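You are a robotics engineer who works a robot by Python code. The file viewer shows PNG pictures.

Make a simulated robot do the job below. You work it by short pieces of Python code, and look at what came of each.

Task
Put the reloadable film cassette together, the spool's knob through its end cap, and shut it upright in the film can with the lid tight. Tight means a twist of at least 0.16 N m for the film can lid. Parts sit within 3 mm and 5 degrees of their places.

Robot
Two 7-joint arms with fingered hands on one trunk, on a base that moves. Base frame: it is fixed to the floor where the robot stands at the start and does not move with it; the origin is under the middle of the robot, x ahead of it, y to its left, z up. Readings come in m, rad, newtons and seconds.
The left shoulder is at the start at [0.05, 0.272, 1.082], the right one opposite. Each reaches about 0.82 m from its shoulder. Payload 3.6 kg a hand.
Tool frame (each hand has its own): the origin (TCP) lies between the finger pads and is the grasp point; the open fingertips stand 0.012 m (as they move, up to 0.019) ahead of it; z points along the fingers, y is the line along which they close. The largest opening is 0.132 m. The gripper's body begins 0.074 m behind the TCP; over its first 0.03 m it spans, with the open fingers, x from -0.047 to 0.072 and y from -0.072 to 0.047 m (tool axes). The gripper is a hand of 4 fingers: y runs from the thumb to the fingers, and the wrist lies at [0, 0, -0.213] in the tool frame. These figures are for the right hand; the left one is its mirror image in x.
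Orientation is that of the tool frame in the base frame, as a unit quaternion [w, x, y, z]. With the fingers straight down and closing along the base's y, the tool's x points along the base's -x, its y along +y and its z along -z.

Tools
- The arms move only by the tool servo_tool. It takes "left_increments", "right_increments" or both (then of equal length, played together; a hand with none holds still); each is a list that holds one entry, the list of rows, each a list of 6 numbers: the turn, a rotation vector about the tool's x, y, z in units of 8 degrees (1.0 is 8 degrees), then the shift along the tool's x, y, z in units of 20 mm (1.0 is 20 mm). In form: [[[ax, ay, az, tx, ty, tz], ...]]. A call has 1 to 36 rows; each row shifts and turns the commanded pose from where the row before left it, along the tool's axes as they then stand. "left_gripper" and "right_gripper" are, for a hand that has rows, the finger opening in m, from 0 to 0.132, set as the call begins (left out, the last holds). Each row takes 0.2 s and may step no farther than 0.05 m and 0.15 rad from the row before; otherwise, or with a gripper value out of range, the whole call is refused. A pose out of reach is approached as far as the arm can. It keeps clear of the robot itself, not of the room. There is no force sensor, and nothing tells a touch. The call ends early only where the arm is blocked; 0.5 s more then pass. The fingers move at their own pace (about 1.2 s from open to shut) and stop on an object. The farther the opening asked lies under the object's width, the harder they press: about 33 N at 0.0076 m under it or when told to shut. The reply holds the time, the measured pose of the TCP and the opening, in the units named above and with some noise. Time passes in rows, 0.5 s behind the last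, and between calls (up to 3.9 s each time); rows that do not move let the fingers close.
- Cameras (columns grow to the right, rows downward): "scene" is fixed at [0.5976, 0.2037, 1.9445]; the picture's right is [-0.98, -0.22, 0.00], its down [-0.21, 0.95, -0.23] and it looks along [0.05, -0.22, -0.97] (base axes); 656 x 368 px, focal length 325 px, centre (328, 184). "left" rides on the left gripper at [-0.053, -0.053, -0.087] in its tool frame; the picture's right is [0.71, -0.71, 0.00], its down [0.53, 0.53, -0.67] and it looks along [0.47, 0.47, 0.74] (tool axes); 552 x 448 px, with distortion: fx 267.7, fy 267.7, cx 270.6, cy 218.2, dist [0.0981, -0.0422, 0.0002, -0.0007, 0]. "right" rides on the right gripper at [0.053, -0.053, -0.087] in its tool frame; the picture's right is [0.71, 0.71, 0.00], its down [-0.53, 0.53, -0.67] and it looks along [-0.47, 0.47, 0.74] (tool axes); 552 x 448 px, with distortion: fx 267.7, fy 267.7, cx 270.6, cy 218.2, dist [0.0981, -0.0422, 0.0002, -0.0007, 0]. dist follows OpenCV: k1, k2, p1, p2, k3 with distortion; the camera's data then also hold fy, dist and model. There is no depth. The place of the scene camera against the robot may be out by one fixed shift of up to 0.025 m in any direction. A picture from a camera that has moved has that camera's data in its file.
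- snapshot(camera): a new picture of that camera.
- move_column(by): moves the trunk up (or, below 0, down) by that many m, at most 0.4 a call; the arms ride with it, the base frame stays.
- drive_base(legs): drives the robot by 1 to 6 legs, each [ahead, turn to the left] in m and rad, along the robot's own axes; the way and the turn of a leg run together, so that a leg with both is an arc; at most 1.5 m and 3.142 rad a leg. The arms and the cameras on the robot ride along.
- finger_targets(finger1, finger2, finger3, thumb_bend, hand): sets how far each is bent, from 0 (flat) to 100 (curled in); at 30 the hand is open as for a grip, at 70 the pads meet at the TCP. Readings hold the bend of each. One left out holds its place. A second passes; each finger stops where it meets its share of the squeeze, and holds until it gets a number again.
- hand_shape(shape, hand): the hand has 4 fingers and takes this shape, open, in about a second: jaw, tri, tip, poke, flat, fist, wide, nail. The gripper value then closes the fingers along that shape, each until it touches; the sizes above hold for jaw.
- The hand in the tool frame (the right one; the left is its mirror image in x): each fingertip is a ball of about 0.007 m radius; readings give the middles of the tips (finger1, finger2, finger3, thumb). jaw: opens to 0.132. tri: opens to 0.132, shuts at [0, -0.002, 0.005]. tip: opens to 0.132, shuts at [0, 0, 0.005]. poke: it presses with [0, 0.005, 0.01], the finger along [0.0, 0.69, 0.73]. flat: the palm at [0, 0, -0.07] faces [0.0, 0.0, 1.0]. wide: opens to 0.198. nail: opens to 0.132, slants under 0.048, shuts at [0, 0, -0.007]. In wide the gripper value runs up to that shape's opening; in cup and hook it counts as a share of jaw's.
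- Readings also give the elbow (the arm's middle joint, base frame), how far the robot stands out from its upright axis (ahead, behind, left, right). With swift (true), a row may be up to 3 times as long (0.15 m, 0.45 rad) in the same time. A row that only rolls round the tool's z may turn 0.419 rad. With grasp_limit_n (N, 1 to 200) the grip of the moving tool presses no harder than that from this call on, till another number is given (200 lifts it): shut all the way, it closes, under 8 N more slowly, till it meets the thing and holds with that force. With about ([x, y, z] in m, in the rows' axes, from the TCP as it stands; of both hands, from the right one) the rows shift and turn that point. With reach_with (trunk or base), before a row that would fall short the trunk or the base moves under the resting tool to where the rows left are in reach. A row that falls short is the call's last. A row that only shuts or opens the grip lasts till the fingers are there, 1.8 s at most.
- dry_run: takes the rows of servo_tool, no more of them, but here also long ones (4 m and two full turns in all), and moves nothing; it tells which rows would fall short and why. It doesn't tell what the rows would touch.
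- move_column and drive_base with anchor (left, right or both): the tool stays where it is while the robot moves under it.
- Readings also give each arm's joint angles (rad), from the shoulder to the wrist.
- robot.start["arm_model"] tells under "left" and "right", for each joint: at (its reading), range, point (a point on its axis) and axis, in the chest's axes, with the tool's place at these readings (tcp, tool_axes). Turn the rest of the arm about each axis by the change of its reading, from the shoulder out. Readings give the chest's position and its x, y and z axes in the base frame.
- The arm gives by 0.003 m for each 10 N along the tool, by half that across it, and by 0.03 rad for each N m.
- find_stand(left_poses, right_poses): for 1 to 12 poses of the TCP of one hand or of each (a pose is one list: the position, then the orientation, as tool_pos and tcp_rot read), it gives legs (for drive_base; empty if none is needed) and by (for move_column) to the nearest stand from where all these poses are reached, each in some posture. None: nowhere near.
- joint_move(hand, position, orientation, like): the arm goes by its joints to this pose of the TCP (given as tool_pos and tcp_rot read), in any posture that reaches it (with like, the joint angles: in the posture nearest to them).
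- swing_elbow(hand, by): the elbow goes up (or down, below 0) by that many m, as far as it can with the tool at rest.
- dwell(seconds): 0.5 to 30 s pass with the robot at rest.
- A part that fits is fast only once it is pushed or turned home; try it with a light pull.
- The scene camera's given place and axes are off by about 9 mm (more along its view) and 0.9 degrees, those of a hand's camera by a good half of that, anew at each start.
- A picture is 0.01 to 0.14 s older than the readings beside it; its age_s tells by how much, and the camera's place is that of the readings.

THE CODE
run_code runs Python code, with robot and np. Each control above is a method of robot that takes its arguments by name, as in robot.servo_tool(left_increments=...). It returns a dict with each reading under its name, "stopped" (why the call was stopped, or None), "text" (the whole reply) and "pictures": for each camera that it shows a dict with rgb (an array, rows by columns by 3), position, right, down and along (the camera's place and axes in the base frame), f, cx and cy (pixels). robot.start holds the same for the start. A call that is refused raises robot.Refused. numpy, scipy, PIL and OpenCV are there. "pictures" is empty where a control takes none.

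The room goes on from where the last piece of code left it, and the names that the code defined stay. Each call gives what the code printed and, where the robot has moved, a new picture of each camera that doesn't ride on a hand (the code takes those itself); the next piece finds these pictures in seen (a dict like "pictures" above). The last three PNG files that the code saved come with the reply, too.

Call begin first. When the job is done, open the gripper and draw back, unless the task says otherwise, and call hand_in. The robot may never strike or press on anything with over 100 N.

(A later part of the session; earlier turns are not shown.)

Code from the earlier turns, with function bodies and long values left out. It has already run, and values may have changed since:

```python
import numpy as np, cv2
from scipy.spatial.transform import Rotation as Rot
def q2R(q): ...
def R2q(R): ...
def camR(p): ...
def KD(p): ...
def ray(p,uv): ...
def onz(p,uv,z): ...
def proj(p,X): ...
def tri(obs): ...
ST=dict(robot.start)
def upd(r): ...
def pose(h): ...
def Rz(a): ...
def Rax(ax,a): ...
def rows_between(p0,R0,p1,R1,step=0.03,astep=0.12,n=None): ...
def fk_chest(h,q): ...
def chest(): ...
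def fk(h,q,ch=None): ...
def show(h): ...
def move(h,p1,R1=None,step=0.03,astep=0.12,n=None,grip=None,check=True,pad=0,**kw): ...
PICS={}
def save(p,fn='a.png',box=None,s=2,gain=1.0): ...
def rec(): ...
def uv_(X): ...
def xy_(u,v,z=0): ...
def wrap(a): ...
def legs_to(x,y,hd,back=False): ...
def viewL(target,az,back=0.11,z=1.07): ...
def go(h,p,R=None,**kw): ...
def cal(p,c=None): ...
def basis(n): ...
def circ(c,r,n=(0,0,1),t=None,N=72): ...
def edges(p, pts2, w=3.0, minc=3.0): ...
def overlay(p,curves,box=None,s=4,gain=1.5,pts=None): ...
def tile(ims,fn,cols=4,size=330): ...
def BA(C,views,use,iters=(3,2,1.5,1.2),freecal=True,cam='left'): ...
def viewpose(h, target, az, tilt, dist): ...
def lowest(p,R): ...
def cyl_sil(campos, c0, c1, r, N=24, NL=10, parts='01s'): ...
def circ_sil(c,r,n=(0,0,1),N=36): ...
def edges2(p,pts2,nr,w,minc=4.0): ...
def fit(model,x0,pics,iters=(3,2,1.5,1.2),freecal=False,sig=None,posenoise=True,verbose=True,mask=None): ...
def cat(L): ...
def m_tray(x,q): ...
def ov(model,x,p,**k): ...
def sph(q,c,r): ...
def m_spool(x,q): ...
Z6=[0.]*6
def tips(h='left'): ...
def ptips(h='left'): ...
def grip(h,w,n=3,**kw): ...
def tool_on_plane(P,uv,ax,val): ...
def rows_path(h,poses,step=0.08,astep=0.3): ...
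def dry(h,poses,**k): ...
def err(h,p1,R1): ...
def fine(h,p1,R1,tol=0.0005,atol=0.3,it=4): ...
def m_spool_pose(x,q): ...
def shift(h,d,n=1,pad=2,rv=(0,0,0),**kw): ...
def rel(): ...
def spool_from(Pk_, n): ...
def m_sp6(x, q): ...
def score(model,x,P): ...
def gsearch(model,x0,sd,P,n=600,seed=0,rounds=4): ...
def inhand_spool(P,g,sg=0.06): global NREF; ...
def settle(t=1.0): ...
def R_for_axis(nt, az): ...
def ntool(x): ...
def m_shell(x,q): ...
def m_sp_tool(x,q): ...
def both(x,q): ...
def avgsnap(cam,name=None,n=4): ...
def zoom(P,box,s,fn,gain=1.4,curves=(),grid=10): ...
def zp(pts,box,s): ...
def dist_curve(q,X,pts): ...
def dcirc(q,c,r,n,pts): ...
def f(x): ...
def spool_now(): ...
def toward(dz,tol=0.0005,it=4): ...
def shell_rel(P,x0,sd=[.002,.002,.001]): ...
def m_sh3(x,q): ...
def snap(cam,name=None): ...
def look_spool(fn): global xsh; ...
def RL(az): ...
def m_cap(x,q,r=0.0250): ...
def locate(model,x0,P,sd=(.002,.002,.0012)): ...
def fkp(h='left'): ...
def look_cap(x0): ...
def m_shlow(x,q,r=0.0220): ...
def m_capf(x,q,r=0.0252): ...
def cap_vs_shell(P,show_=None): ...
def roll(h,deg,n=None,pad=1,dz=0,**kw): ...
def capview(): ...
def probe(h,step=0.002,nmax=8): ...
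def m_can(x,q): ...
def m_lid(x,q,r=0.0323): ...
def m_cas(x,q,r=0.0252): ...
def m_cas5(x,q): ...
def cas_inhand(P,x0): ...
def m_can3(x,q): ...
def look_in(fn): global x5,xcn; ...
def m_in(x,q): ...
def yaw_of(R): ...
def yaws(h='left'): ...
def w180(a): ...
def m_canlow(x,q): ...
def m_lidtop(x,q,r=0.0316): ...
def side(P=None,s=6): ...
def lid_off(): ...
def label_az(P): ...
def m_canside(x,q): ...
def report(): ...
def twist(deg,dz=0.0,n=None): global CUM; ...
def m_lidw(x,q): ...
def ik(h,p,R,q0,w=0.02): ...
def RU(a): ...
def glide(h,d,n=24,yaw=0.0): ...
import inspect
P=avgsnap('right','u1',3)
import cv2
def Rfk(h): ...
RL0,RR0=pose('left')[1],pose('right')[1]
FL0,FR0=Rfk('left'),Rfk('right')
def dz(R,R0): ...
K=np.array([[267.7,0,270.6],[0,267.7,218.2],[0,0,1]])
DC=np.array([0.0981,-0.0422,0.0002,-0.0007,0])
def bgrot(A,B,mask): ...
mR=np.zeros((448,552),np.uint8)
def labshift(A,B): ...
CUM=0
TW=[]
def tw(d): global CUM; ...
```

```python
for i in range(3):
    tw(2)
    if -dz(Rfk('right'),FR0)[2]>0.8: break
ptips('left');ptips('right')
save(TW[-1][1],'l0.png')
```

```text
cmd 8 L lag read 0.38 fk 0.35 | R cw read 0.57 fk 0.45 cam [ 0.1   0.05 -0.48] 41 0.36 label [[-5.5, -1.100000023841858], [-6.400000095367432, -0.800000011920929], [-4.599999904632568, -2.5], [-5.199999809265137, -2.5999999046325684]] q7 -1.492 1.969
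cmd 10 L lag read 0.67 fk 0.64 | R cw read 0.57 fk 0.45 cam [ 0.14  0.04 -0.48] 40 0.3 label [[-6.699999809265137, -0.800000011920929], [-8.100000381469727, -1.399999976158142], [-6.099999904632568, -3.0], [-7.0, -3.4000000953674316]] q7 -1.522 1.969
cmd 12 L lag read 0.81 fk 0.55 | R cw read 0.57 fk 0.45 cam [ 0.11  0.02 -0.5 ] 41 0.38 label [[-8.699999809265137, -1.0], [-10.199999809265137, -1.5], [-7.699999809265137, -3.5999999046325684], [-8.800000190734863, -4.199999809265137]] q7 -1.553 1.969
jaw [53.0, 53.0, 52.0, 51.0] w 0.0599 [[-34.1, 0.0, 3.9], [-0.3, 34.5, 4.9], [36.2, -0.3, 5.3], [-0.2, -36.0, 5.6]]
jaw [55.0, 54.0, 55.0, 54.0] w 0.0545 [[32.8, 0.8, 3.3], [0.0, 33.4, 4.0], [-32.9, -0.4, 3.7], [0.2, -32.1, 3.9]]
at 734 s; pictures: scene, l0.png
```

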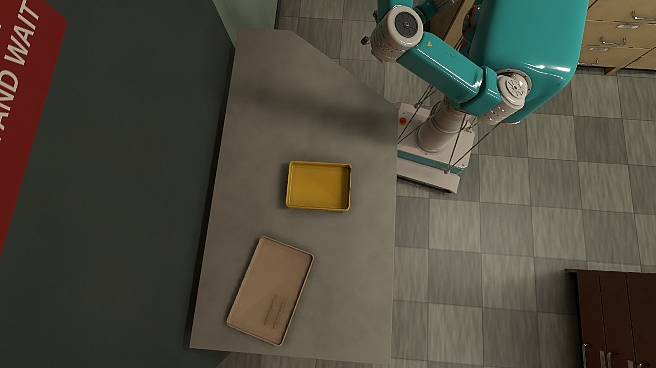

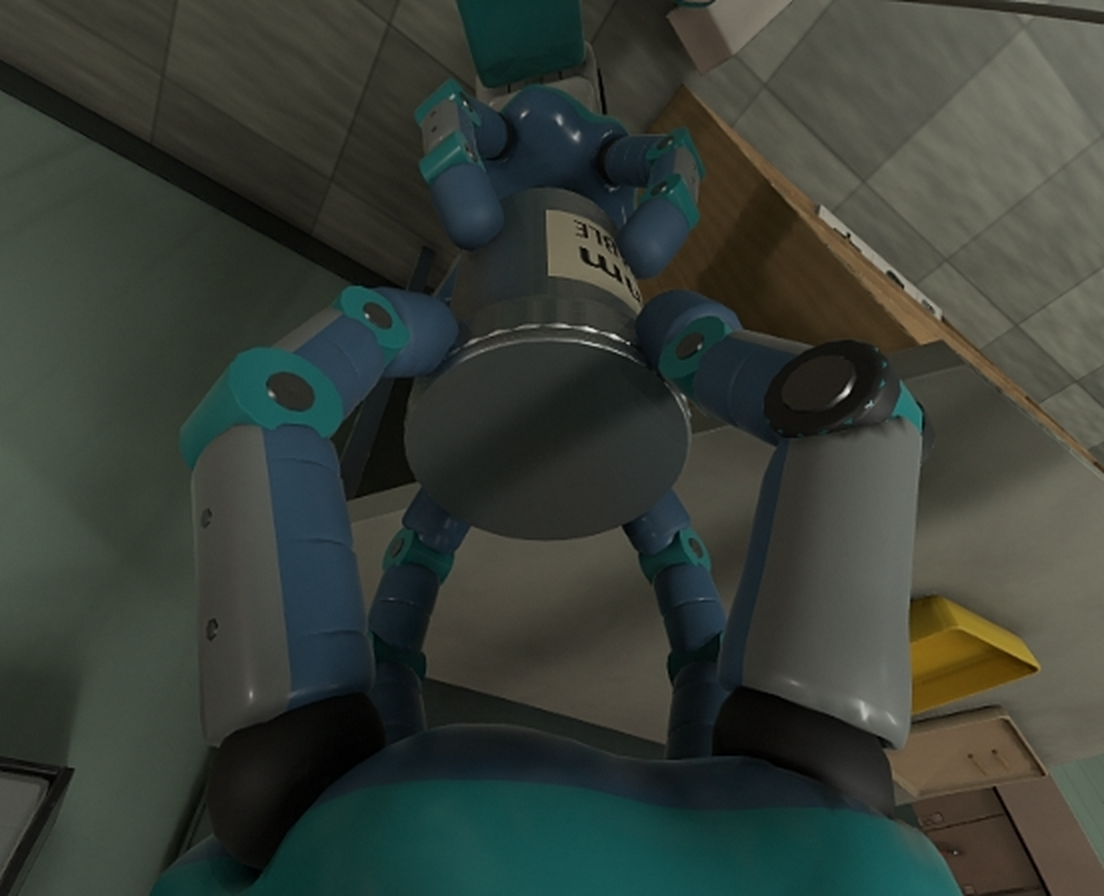

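```python
avgsnap('left','t2',2)
grip('right',0.06,n=3,grasp_limit_n=5)
grip('right',0.125,n=5)
tw(0)
show('left');show('right');ptips('left')
P=avgsnap('left','t3',3); save(P,'l0.png')
P=avgsnap('right','u3',3); save(P,'r0.png',gain=1.4)
print(labshift(PICS['t1'],PICS['t2']),labshift(PICS['t1'],PICS['t3']))
```

```text
jaw [53.0, 52.0, 53.0, 52.0] w 0.0597 [[35.4, 0.2, 5.1], [-0.3, 36.4, 5.6], [-35.8, -0.1, 4.9], [0.2, -35.7, 5.4]]
jaw [32.0, 32.0, 32.0, 32.0] w 0.1257 [[68.6, -0.1, 4.4], [-0.1, 68.6, 4.6], [-68.5, -0.2, 4.9], [-0.2, -70.4, 6.4]]
cmd 12 L lag read -0.00 fk -0.23 | R cw read 0.16 fk 0.06 cam [-0.17 -0.28 -1.46] 40 13.45 label [[-7.699999809265137, -1.600000023841858], [-9.399999618530273, -1.5], [-6.699999809265137, -3.799999952316284], [-7.800000190734863, -4.199999809265137]] q7 -1.567 1.976
left p [ 0.5803 -0.6008  1.0894] z [ 0.0043  0.0013 -1.    ] y [ 0.9985 -0.0537  0.0042] w 0.0599 q [ 1.936  0.435 -1.267  1.555 -1.22   1.609 -1.567]
right p [ 0.5818 -0.6015  1.021 ] z [0.0059 0.0022 1.    ] y [-0.9763  0.2165  0.0053] w 0.1257 q [ 0.641  0.089 -1.072  1.122 -2.552 -1.789  1.976]
jaw [53.0, 53.0, 52.0, 51.0] w 0.0599 [[-36.1, -0.6, 4.3], [-0.3, 34.5, 4.9], [36.2, -0.3, 5.3], [-0.2, -36.0, 5.6]]
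[[-8.699999809265137, -1.2000000476837158], [-10.300000190734863, -1.399999976158142], [-7.599999904632568, -3.700000047683716], [-8.600000381469727, -4.199999809265137]] [[-7.699999809265137, -1.600000023841858], [-9.399999618530273, -1.5], [-6.699999809265137, -3.799999952316284], [-7.800000190734863, -4.099999904632568]]
at 742 s; pictures: scene, l0.png, r0.png
```

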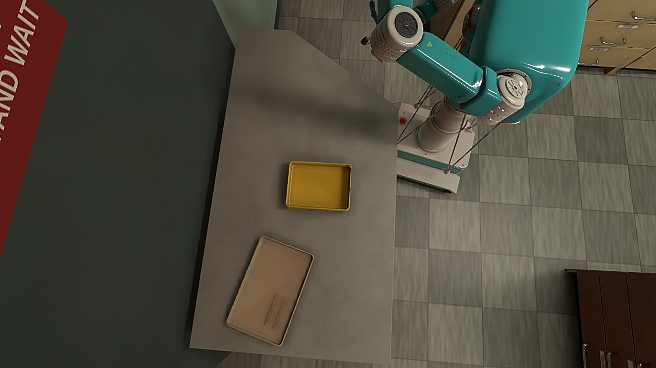

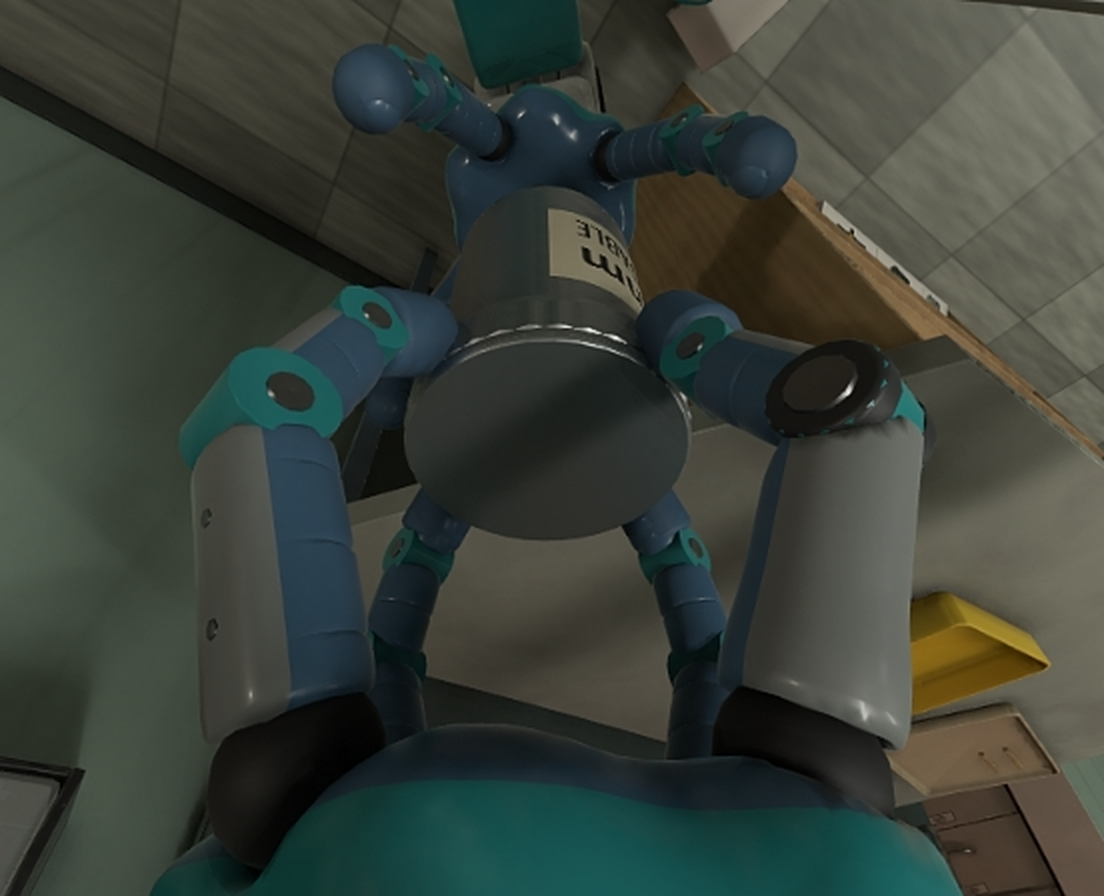

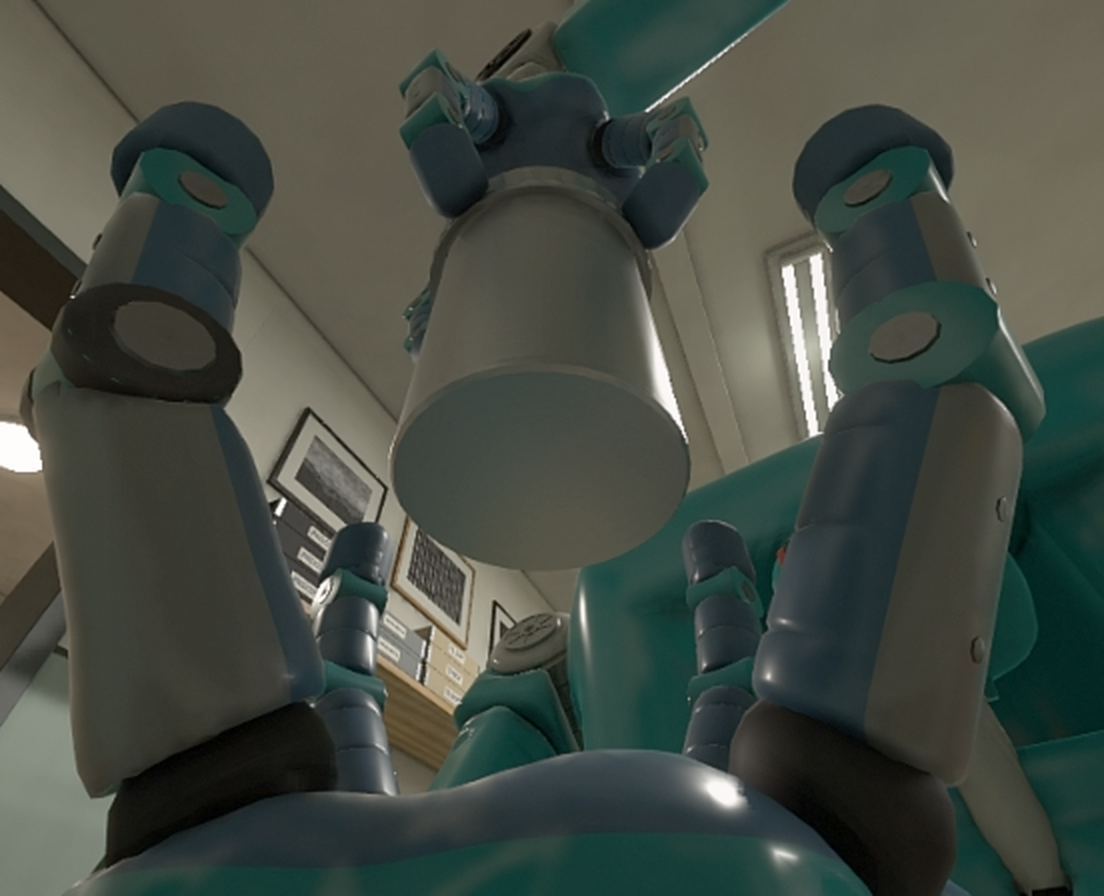

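```python
print('yaw at pickup',yaw_of(PICS['lA']['tR']),'before twist',yaw_of(RL0),'now',yaws('left'), PICS['lA']['tp'])
glide('left',[0,0,0.07],n=14)
p,R=pose('left')
Rt=Rot.from_rotvec([0,0,np.radians(26)]).as_matrix()@R
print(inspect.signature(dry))
print(dry('left',[(np.array([0.7785,-0.2923,1.16]),Rt),(np.array([0.7785,-0.2923,0.987]),Rt)]))
P=snap('left'); save(P,'l0.png')
```

```text
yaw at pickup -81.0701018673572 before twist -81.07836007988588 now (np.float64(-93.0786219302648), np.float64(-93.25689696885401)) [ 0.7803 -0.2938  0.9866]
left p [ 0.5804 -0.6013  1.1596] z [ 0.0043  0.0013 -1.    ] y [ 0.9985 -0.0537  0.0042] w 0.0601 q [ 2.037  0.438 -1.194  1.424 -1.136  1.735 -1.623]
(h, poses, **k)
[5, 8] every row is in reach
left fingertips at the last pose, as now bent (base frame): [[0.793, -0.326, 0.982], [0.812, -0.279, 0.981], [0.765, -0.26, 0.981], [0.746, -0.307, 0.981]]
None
at 746 s; pictures: scene, l0.png
```

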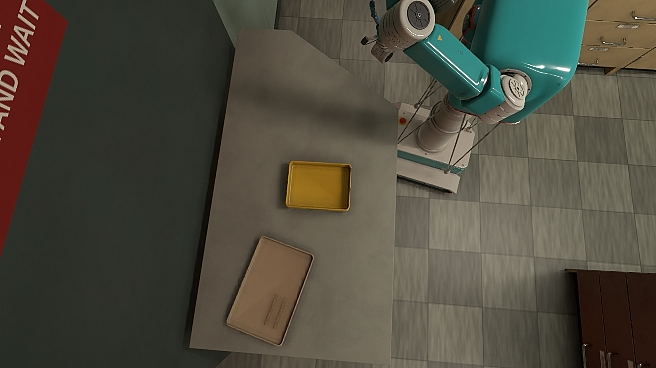

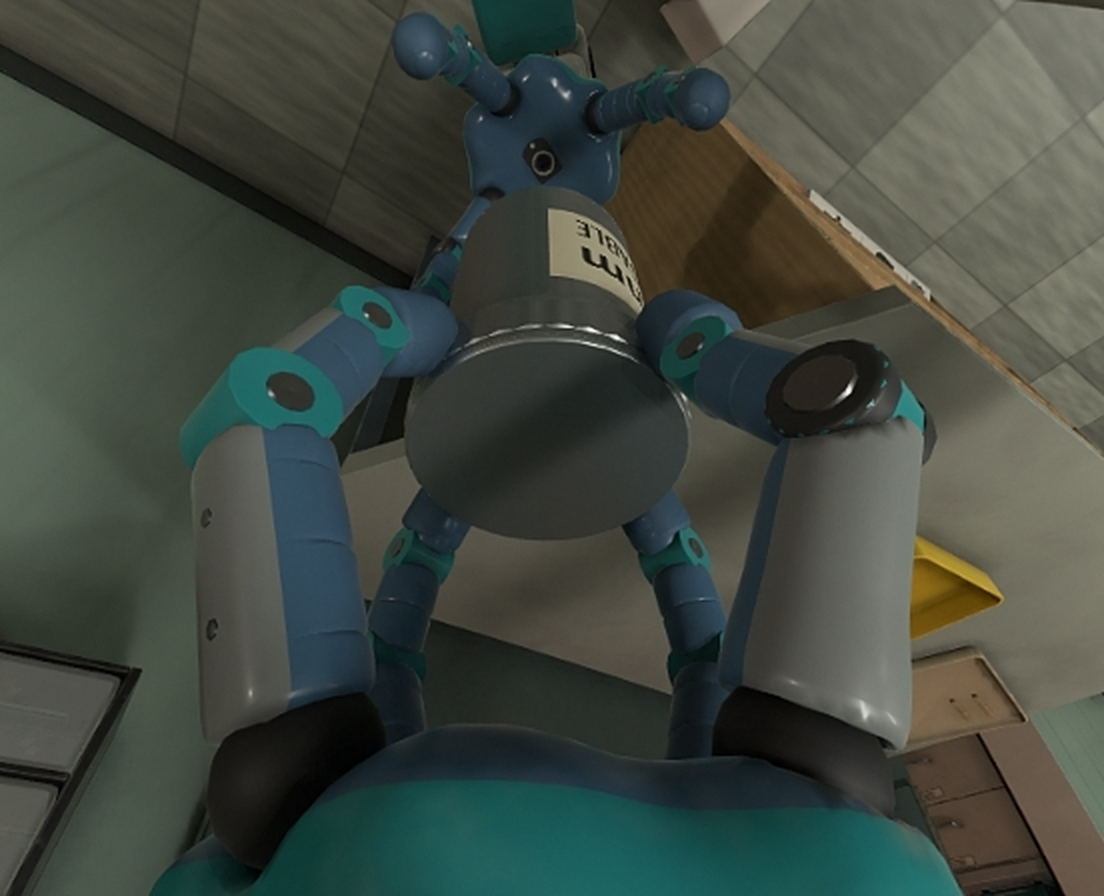

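```python
p,R=pose('left')
glide('left',[0.7795-p[0],-0.2930-p[1],0],n=32,yaw=26)
p,R=pose('left')
glide('left',[0,0,1.02-p[2]],n=20)
P=snap('left'); save(P,'l0.png')
```

```text
left p [ 0.7808 -0.2934  1.1583] z [-0.0017  0.0011 -1.    ] y [ 0.9205  0.3908 -0.0011] w 0.0602 q [ 1.815  0.969 -1.297  1.124 -1.314  1.859 -2.068]
left p [ 0.7804 -0.2931  1.0197] z [-0.0017  0.0011 -1.    ] y [ 0.9205  0.3908 -0.0011] w 0.0602 q [ 1.599  1.014 -1.374  1.354 -1.377  1.58  -1.983]
at 758 s; pictures: scene, l0.png
```

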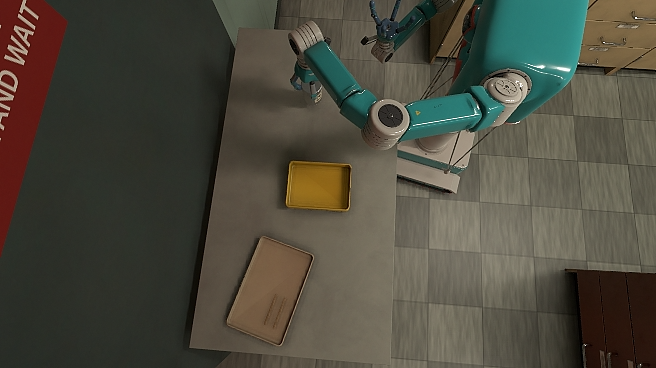

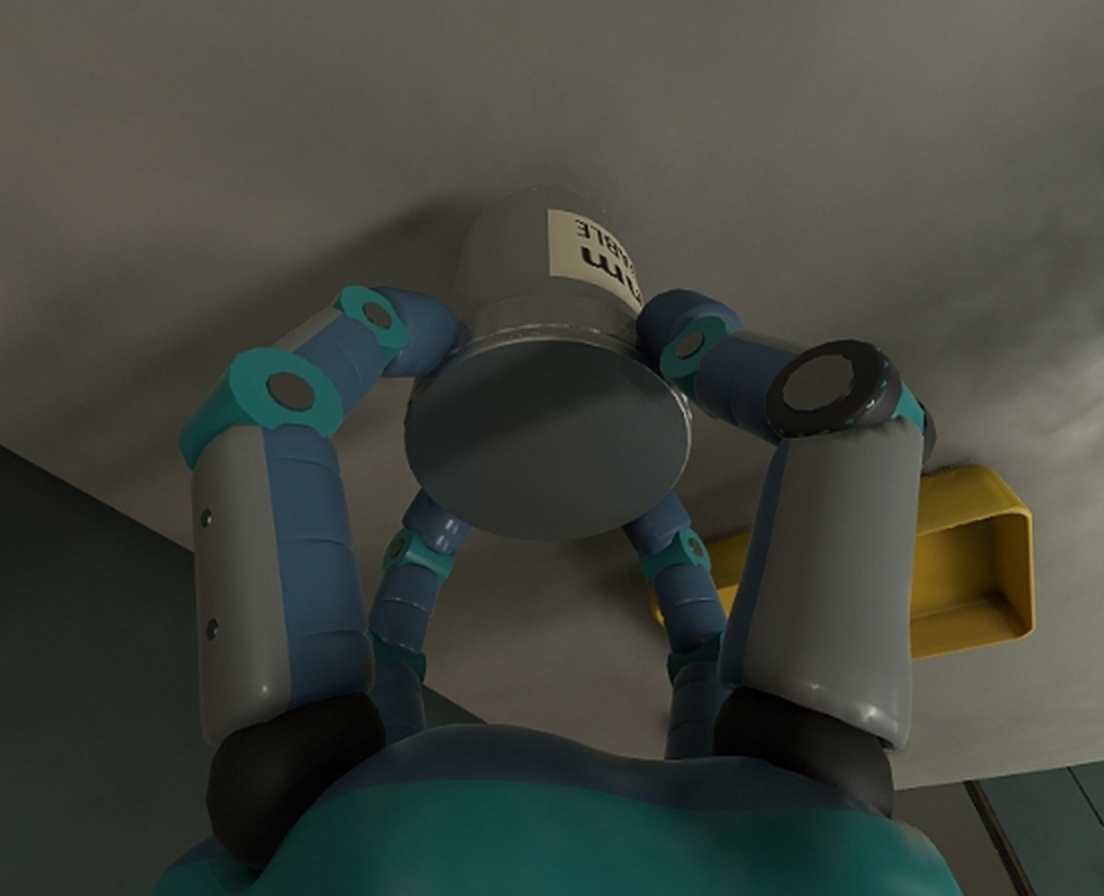

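```python
p,R=pose('left')
glide('left',[-0.001,0.0005,0.993-p[2]],n=10)
lag=probe('left',0.0015,9)
show('left');ptips('left')
P=snap('left'); save(P,'l0.png')
```

```text
left p [ 0.7808 -0.2914  0.9947] z [-0.0017  0.0011 -1.    ] y [ 0.9205  0.3908 -0.0011] w 0.0602 q [ 1.557  1.011 -1.382  1.375 -1.4    1.534 -1.972]
0 fk z 0.9936 read 0.9925 lag mm -1.4
1 fk z 0.9928 read 0.9909 lag mm -0.7
2 fk z 0.9899 read 0.9892 lag mm -2.1
3 fk z 0.9892 read 0.9882 lag mm -1.3
4 fk z 0.9873 read 0.9849 lag mm -1.6
5 fk z 0.9857 read 0.9845 lag mm -1.8
6 fk z 0.9857 read 0.9848 lag mm -0.3
7 fk z 0.9857 read 0.9847 lag mm 1.2
8 fk z 0.9867 read 0.9843 lag mm 3.7
left p [ 0.7792 -0.2935  0.9843] z [ 0.0011  0.0017 -1.    ] y [0.9205 0.3907 0.0017] w 0.0599 q [ 1.539  1.007 -1.386  1.382 -1.412  1.515 -1.967]
jaw [53.0, 53.0, 53.0, 51.0] w 0.0599 [[-36.1, -0.6, 4.3], [-0.3, 34.5, 4.9], [36.2, -0.3, 5.3], [-0.4, -35.6, 5.6]]
at 775 s; pictures: scene, l0.png
```

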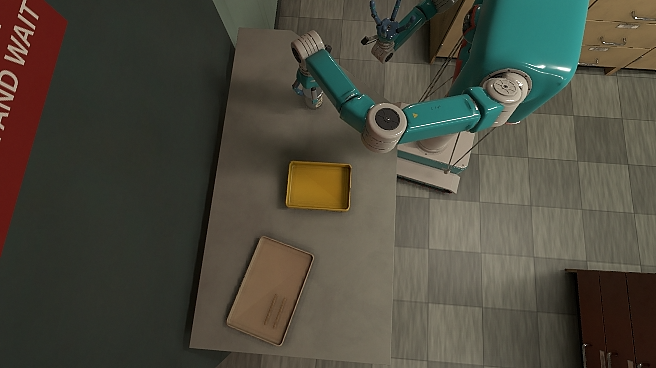

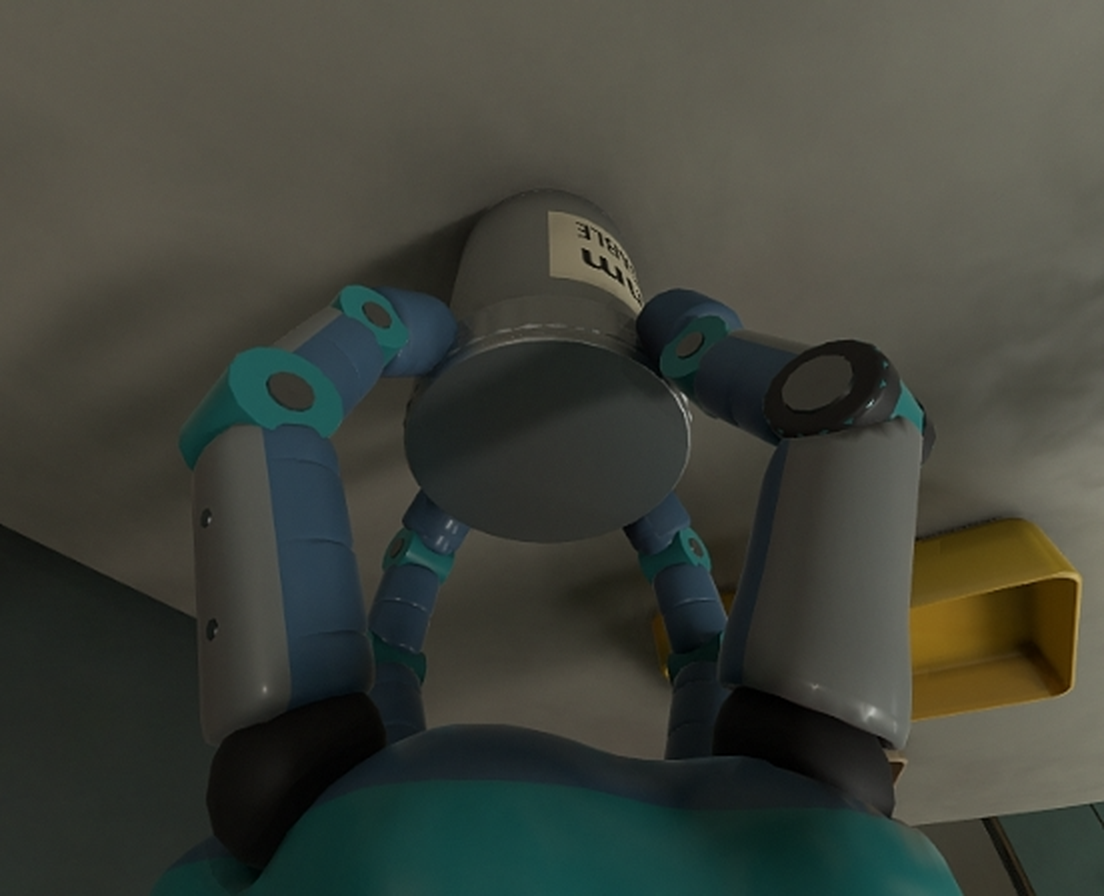

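```python
shift('left',[0,0,0.004],n=2,pad=3)
grip('left',0.045,n=2,grasp_limit_n=6)
grip('left',0.072,n=3)
grip('left',0.11,n=3)
P=snap('left'); save(P,'l0.png')
glide('left',[0,0,0.10],n=12)
P=avgsnap('left','fin1',3); save(P,'l1.png',gain=1.3)
```

```text
shift [0. 0. 4.] moved [0.8 1.  0.8] rot [-0.03  0.16  0.  ] at [ 0.78   -0.2925  0.9851]
jaw [52.0, 53.0, 52.0, 51.0] w 0.0615 [[-36.6, 0.1, 3.6], [-0.3, 35.5, 4.4], [37.0, 0.2, 4.6], [0.3, -38.0, 4.8]]
jaw [49.0, 49.0, 48.0, 48.0] w 0.071 [[-42.4, 0.0, 5.3], [0.8, 41.8, 4.6], [41.1, -0.1, 4.5], [0.8, -42.2, 4.8]]
jaw [37.0, 37.0, 37.0, 37.0] w 0.1084 [[-61.6, -0.2, 5.1], [0.3, 60.5, 4.1], [62.5, -0.2, 5.2], [0.0, -61.6, 5.6]]
left p [ 0.7792 -0.2944  1.0862] z [-0.0017  0.0011 -1.    ] y [ 0.9205  0.3908 -0.0011] w 0.1084 q [ 1.693  1.012 -1.325  1.288 -1.337  1.712 -2.004]
at 784 s; pictures: scene, l0.png, l1.png
```

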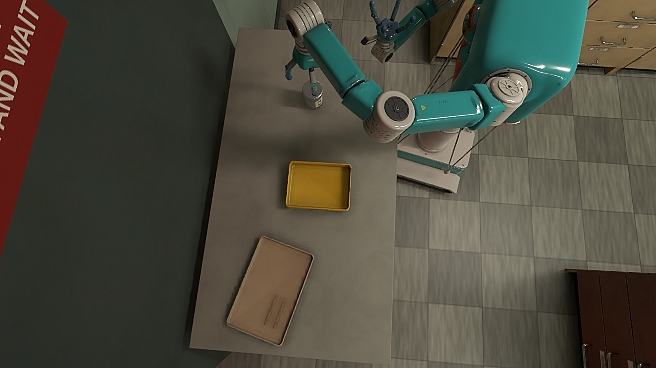

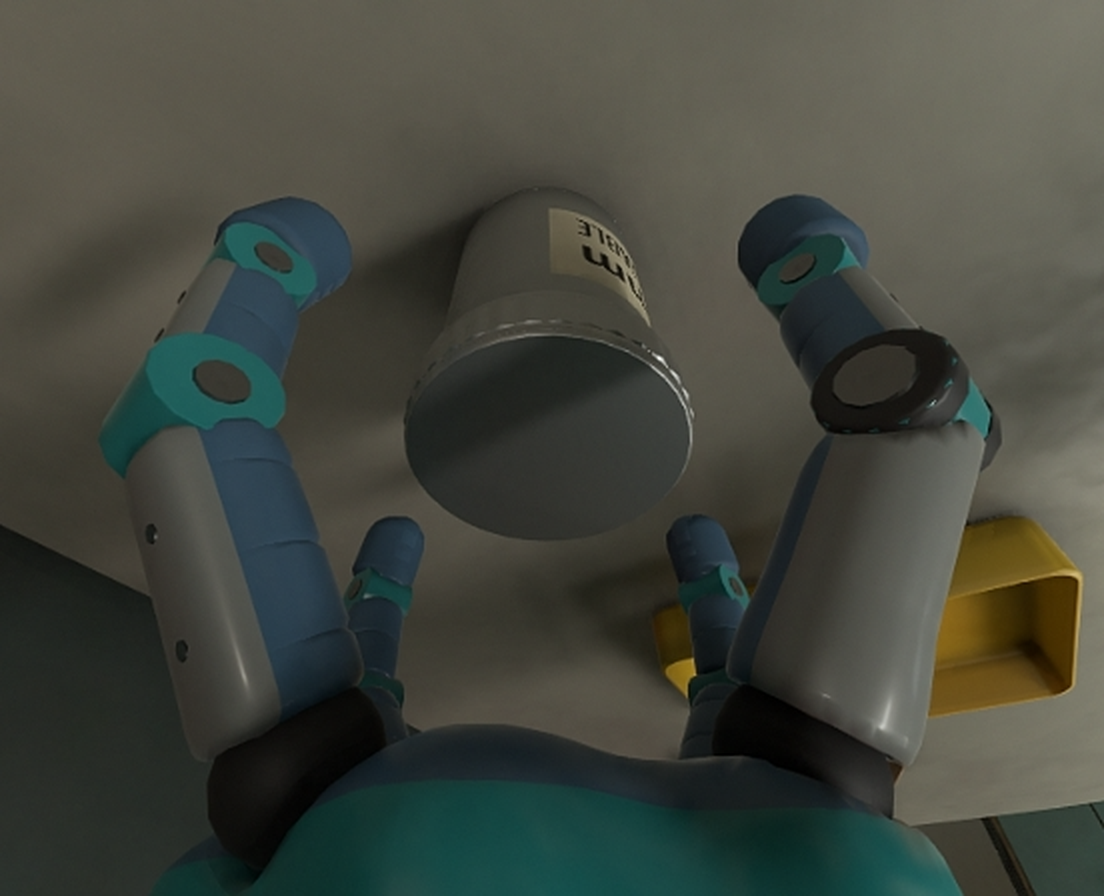

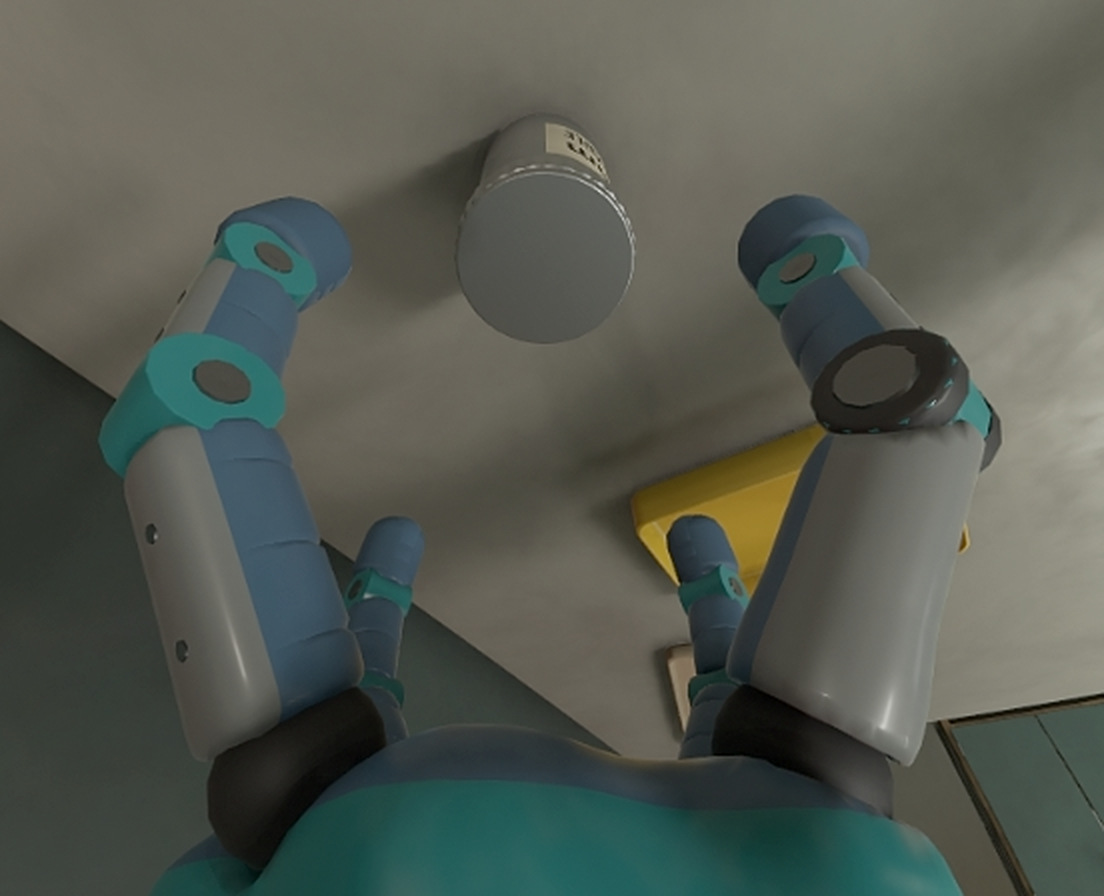

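```python
p,R=pose('left')
dry('left',[(np.array([0.62,-0.24,1.17]),R)])
glide('left',np.array([0.62,-0.24,1.17])-p,n=16)
upd(robot.servo_tool(left_increments=[[Z6]*3],right_increments=[[Z6]*3],left_gripper=0.132,right_gripper=0.132))
settle(2.0)
show('left');show('right')
S=snap('scene');S0=robot.start['pictures']['scene']
box=(200,20,420,360)
im=np.concatenate([S0['rgb'][box[1]:box[3],box[0]:box[2]],S['rgb'][box[1]:box[3],box[0]:box[2]]],1)
save(im,'cmp.png',s=2.6,gain=1.3)
P=avgsnap('left','fin2',3); save(P,'l1.png',gain=1.3)
```

```text
[3] every row is in reach
left fingertips at the last pose, as now bent (base frame): [[0.644, -0.294, 1.163], [0.677, -0.214, 1.163], [0.596, -0.181, 1.163], [0.564, -0.262, 1.161]]
left p [ 0.6193 -0.239   1.1675] z [ 0.  0. -1.] y [0.9205 0.3908 0.    ] w 0.1084 q [ 1.796  1.473 -1.189  1.888 -1.082  1.848 -1.758]
left p [ 0.6195 -0.2393  1.1677] z [-0.0017  0.0011 -1.    ] y [ 0.9205  0.3908 -0.0011] w 0.1313 q [ 1.796  1.471 -1.189  1.887 -1.082  1.848 -1.758]
right p [ 0.5801 -0.6012  1.021 ] z [0.0059 0.0022 1.    ] y [-0.9763  0.2165  0.0053] w 0.1322 q [ 0.641  0.087 -1.073  1.117 -2.55  -1.792  1.976]
at 793 s; pictures: scene, cmp.png, l1.png
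```

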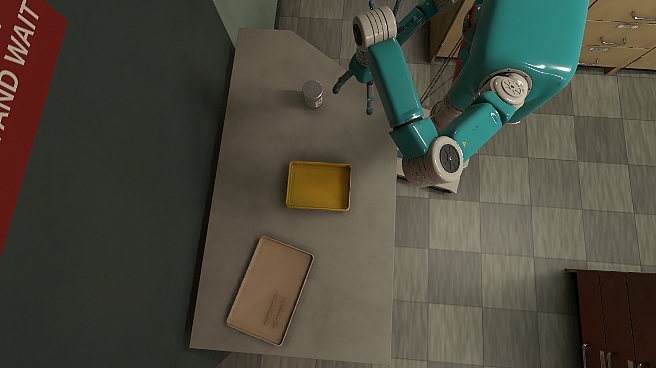

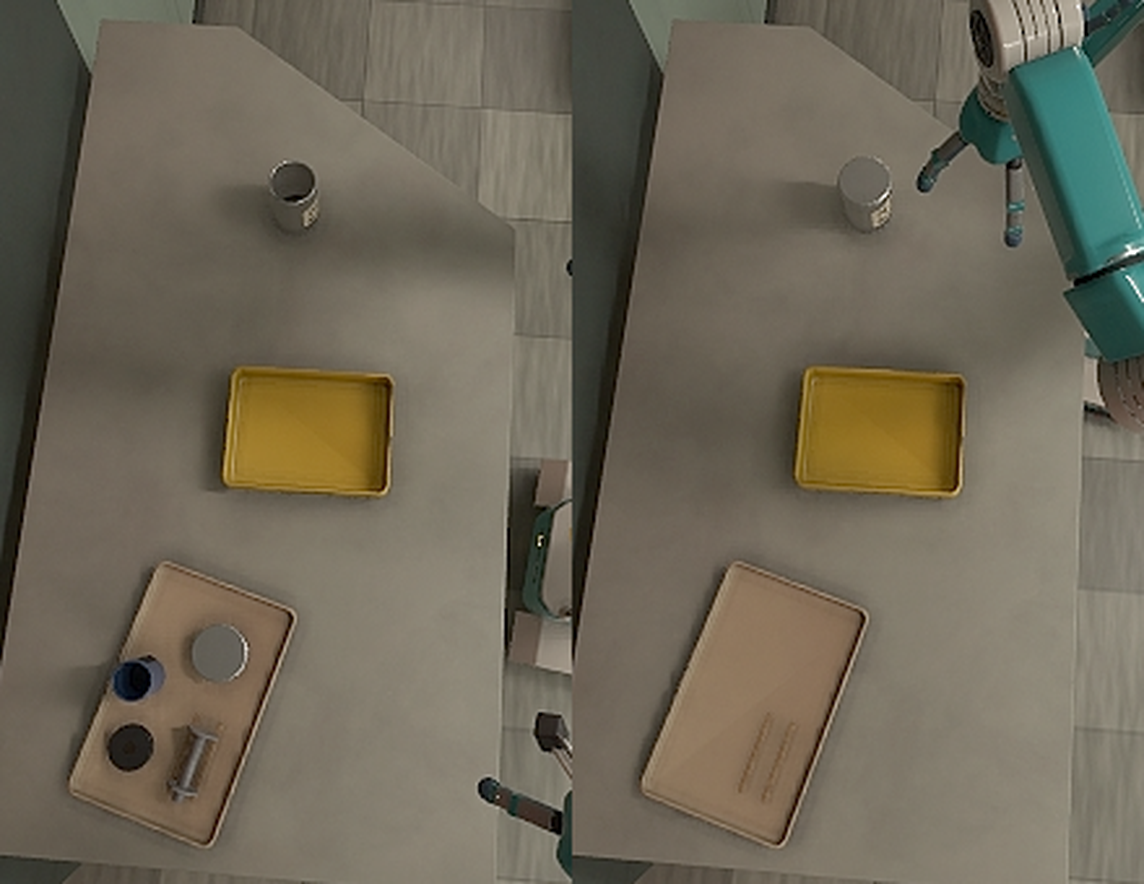

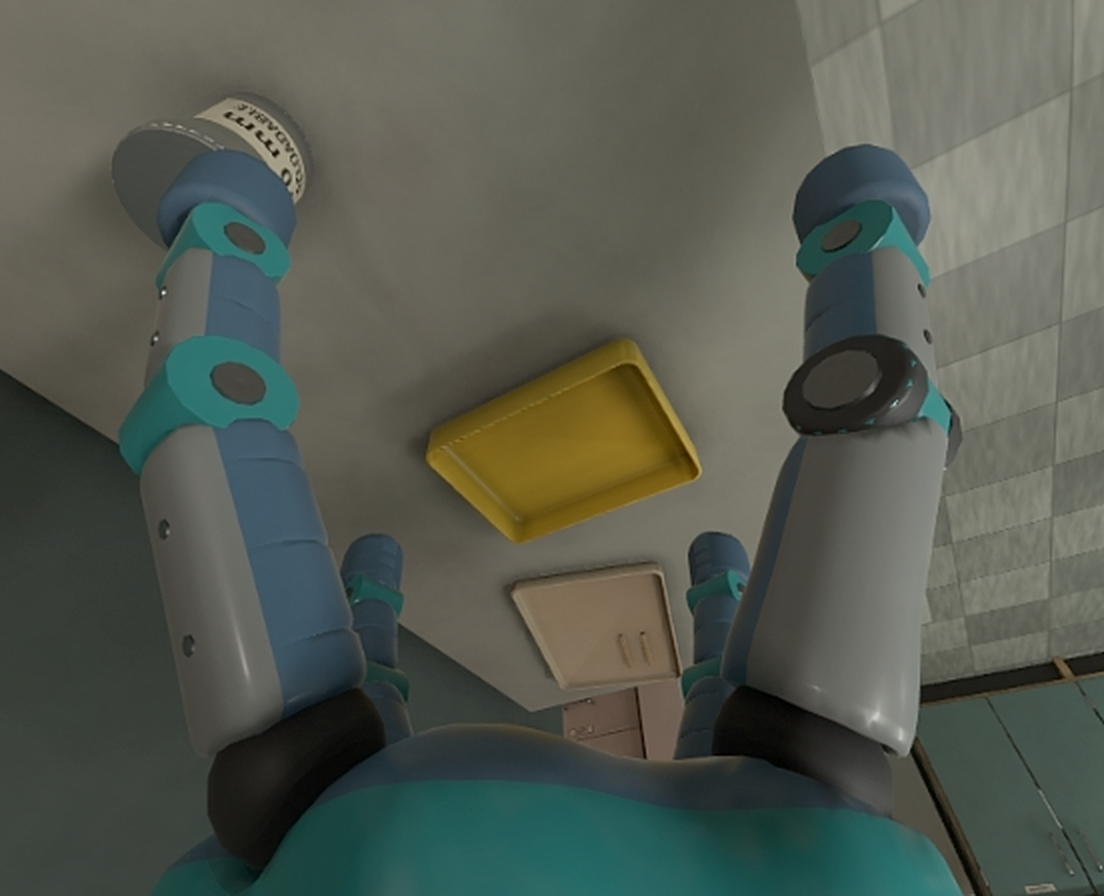

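Request:
hand_in()

```text
Handed in.
```

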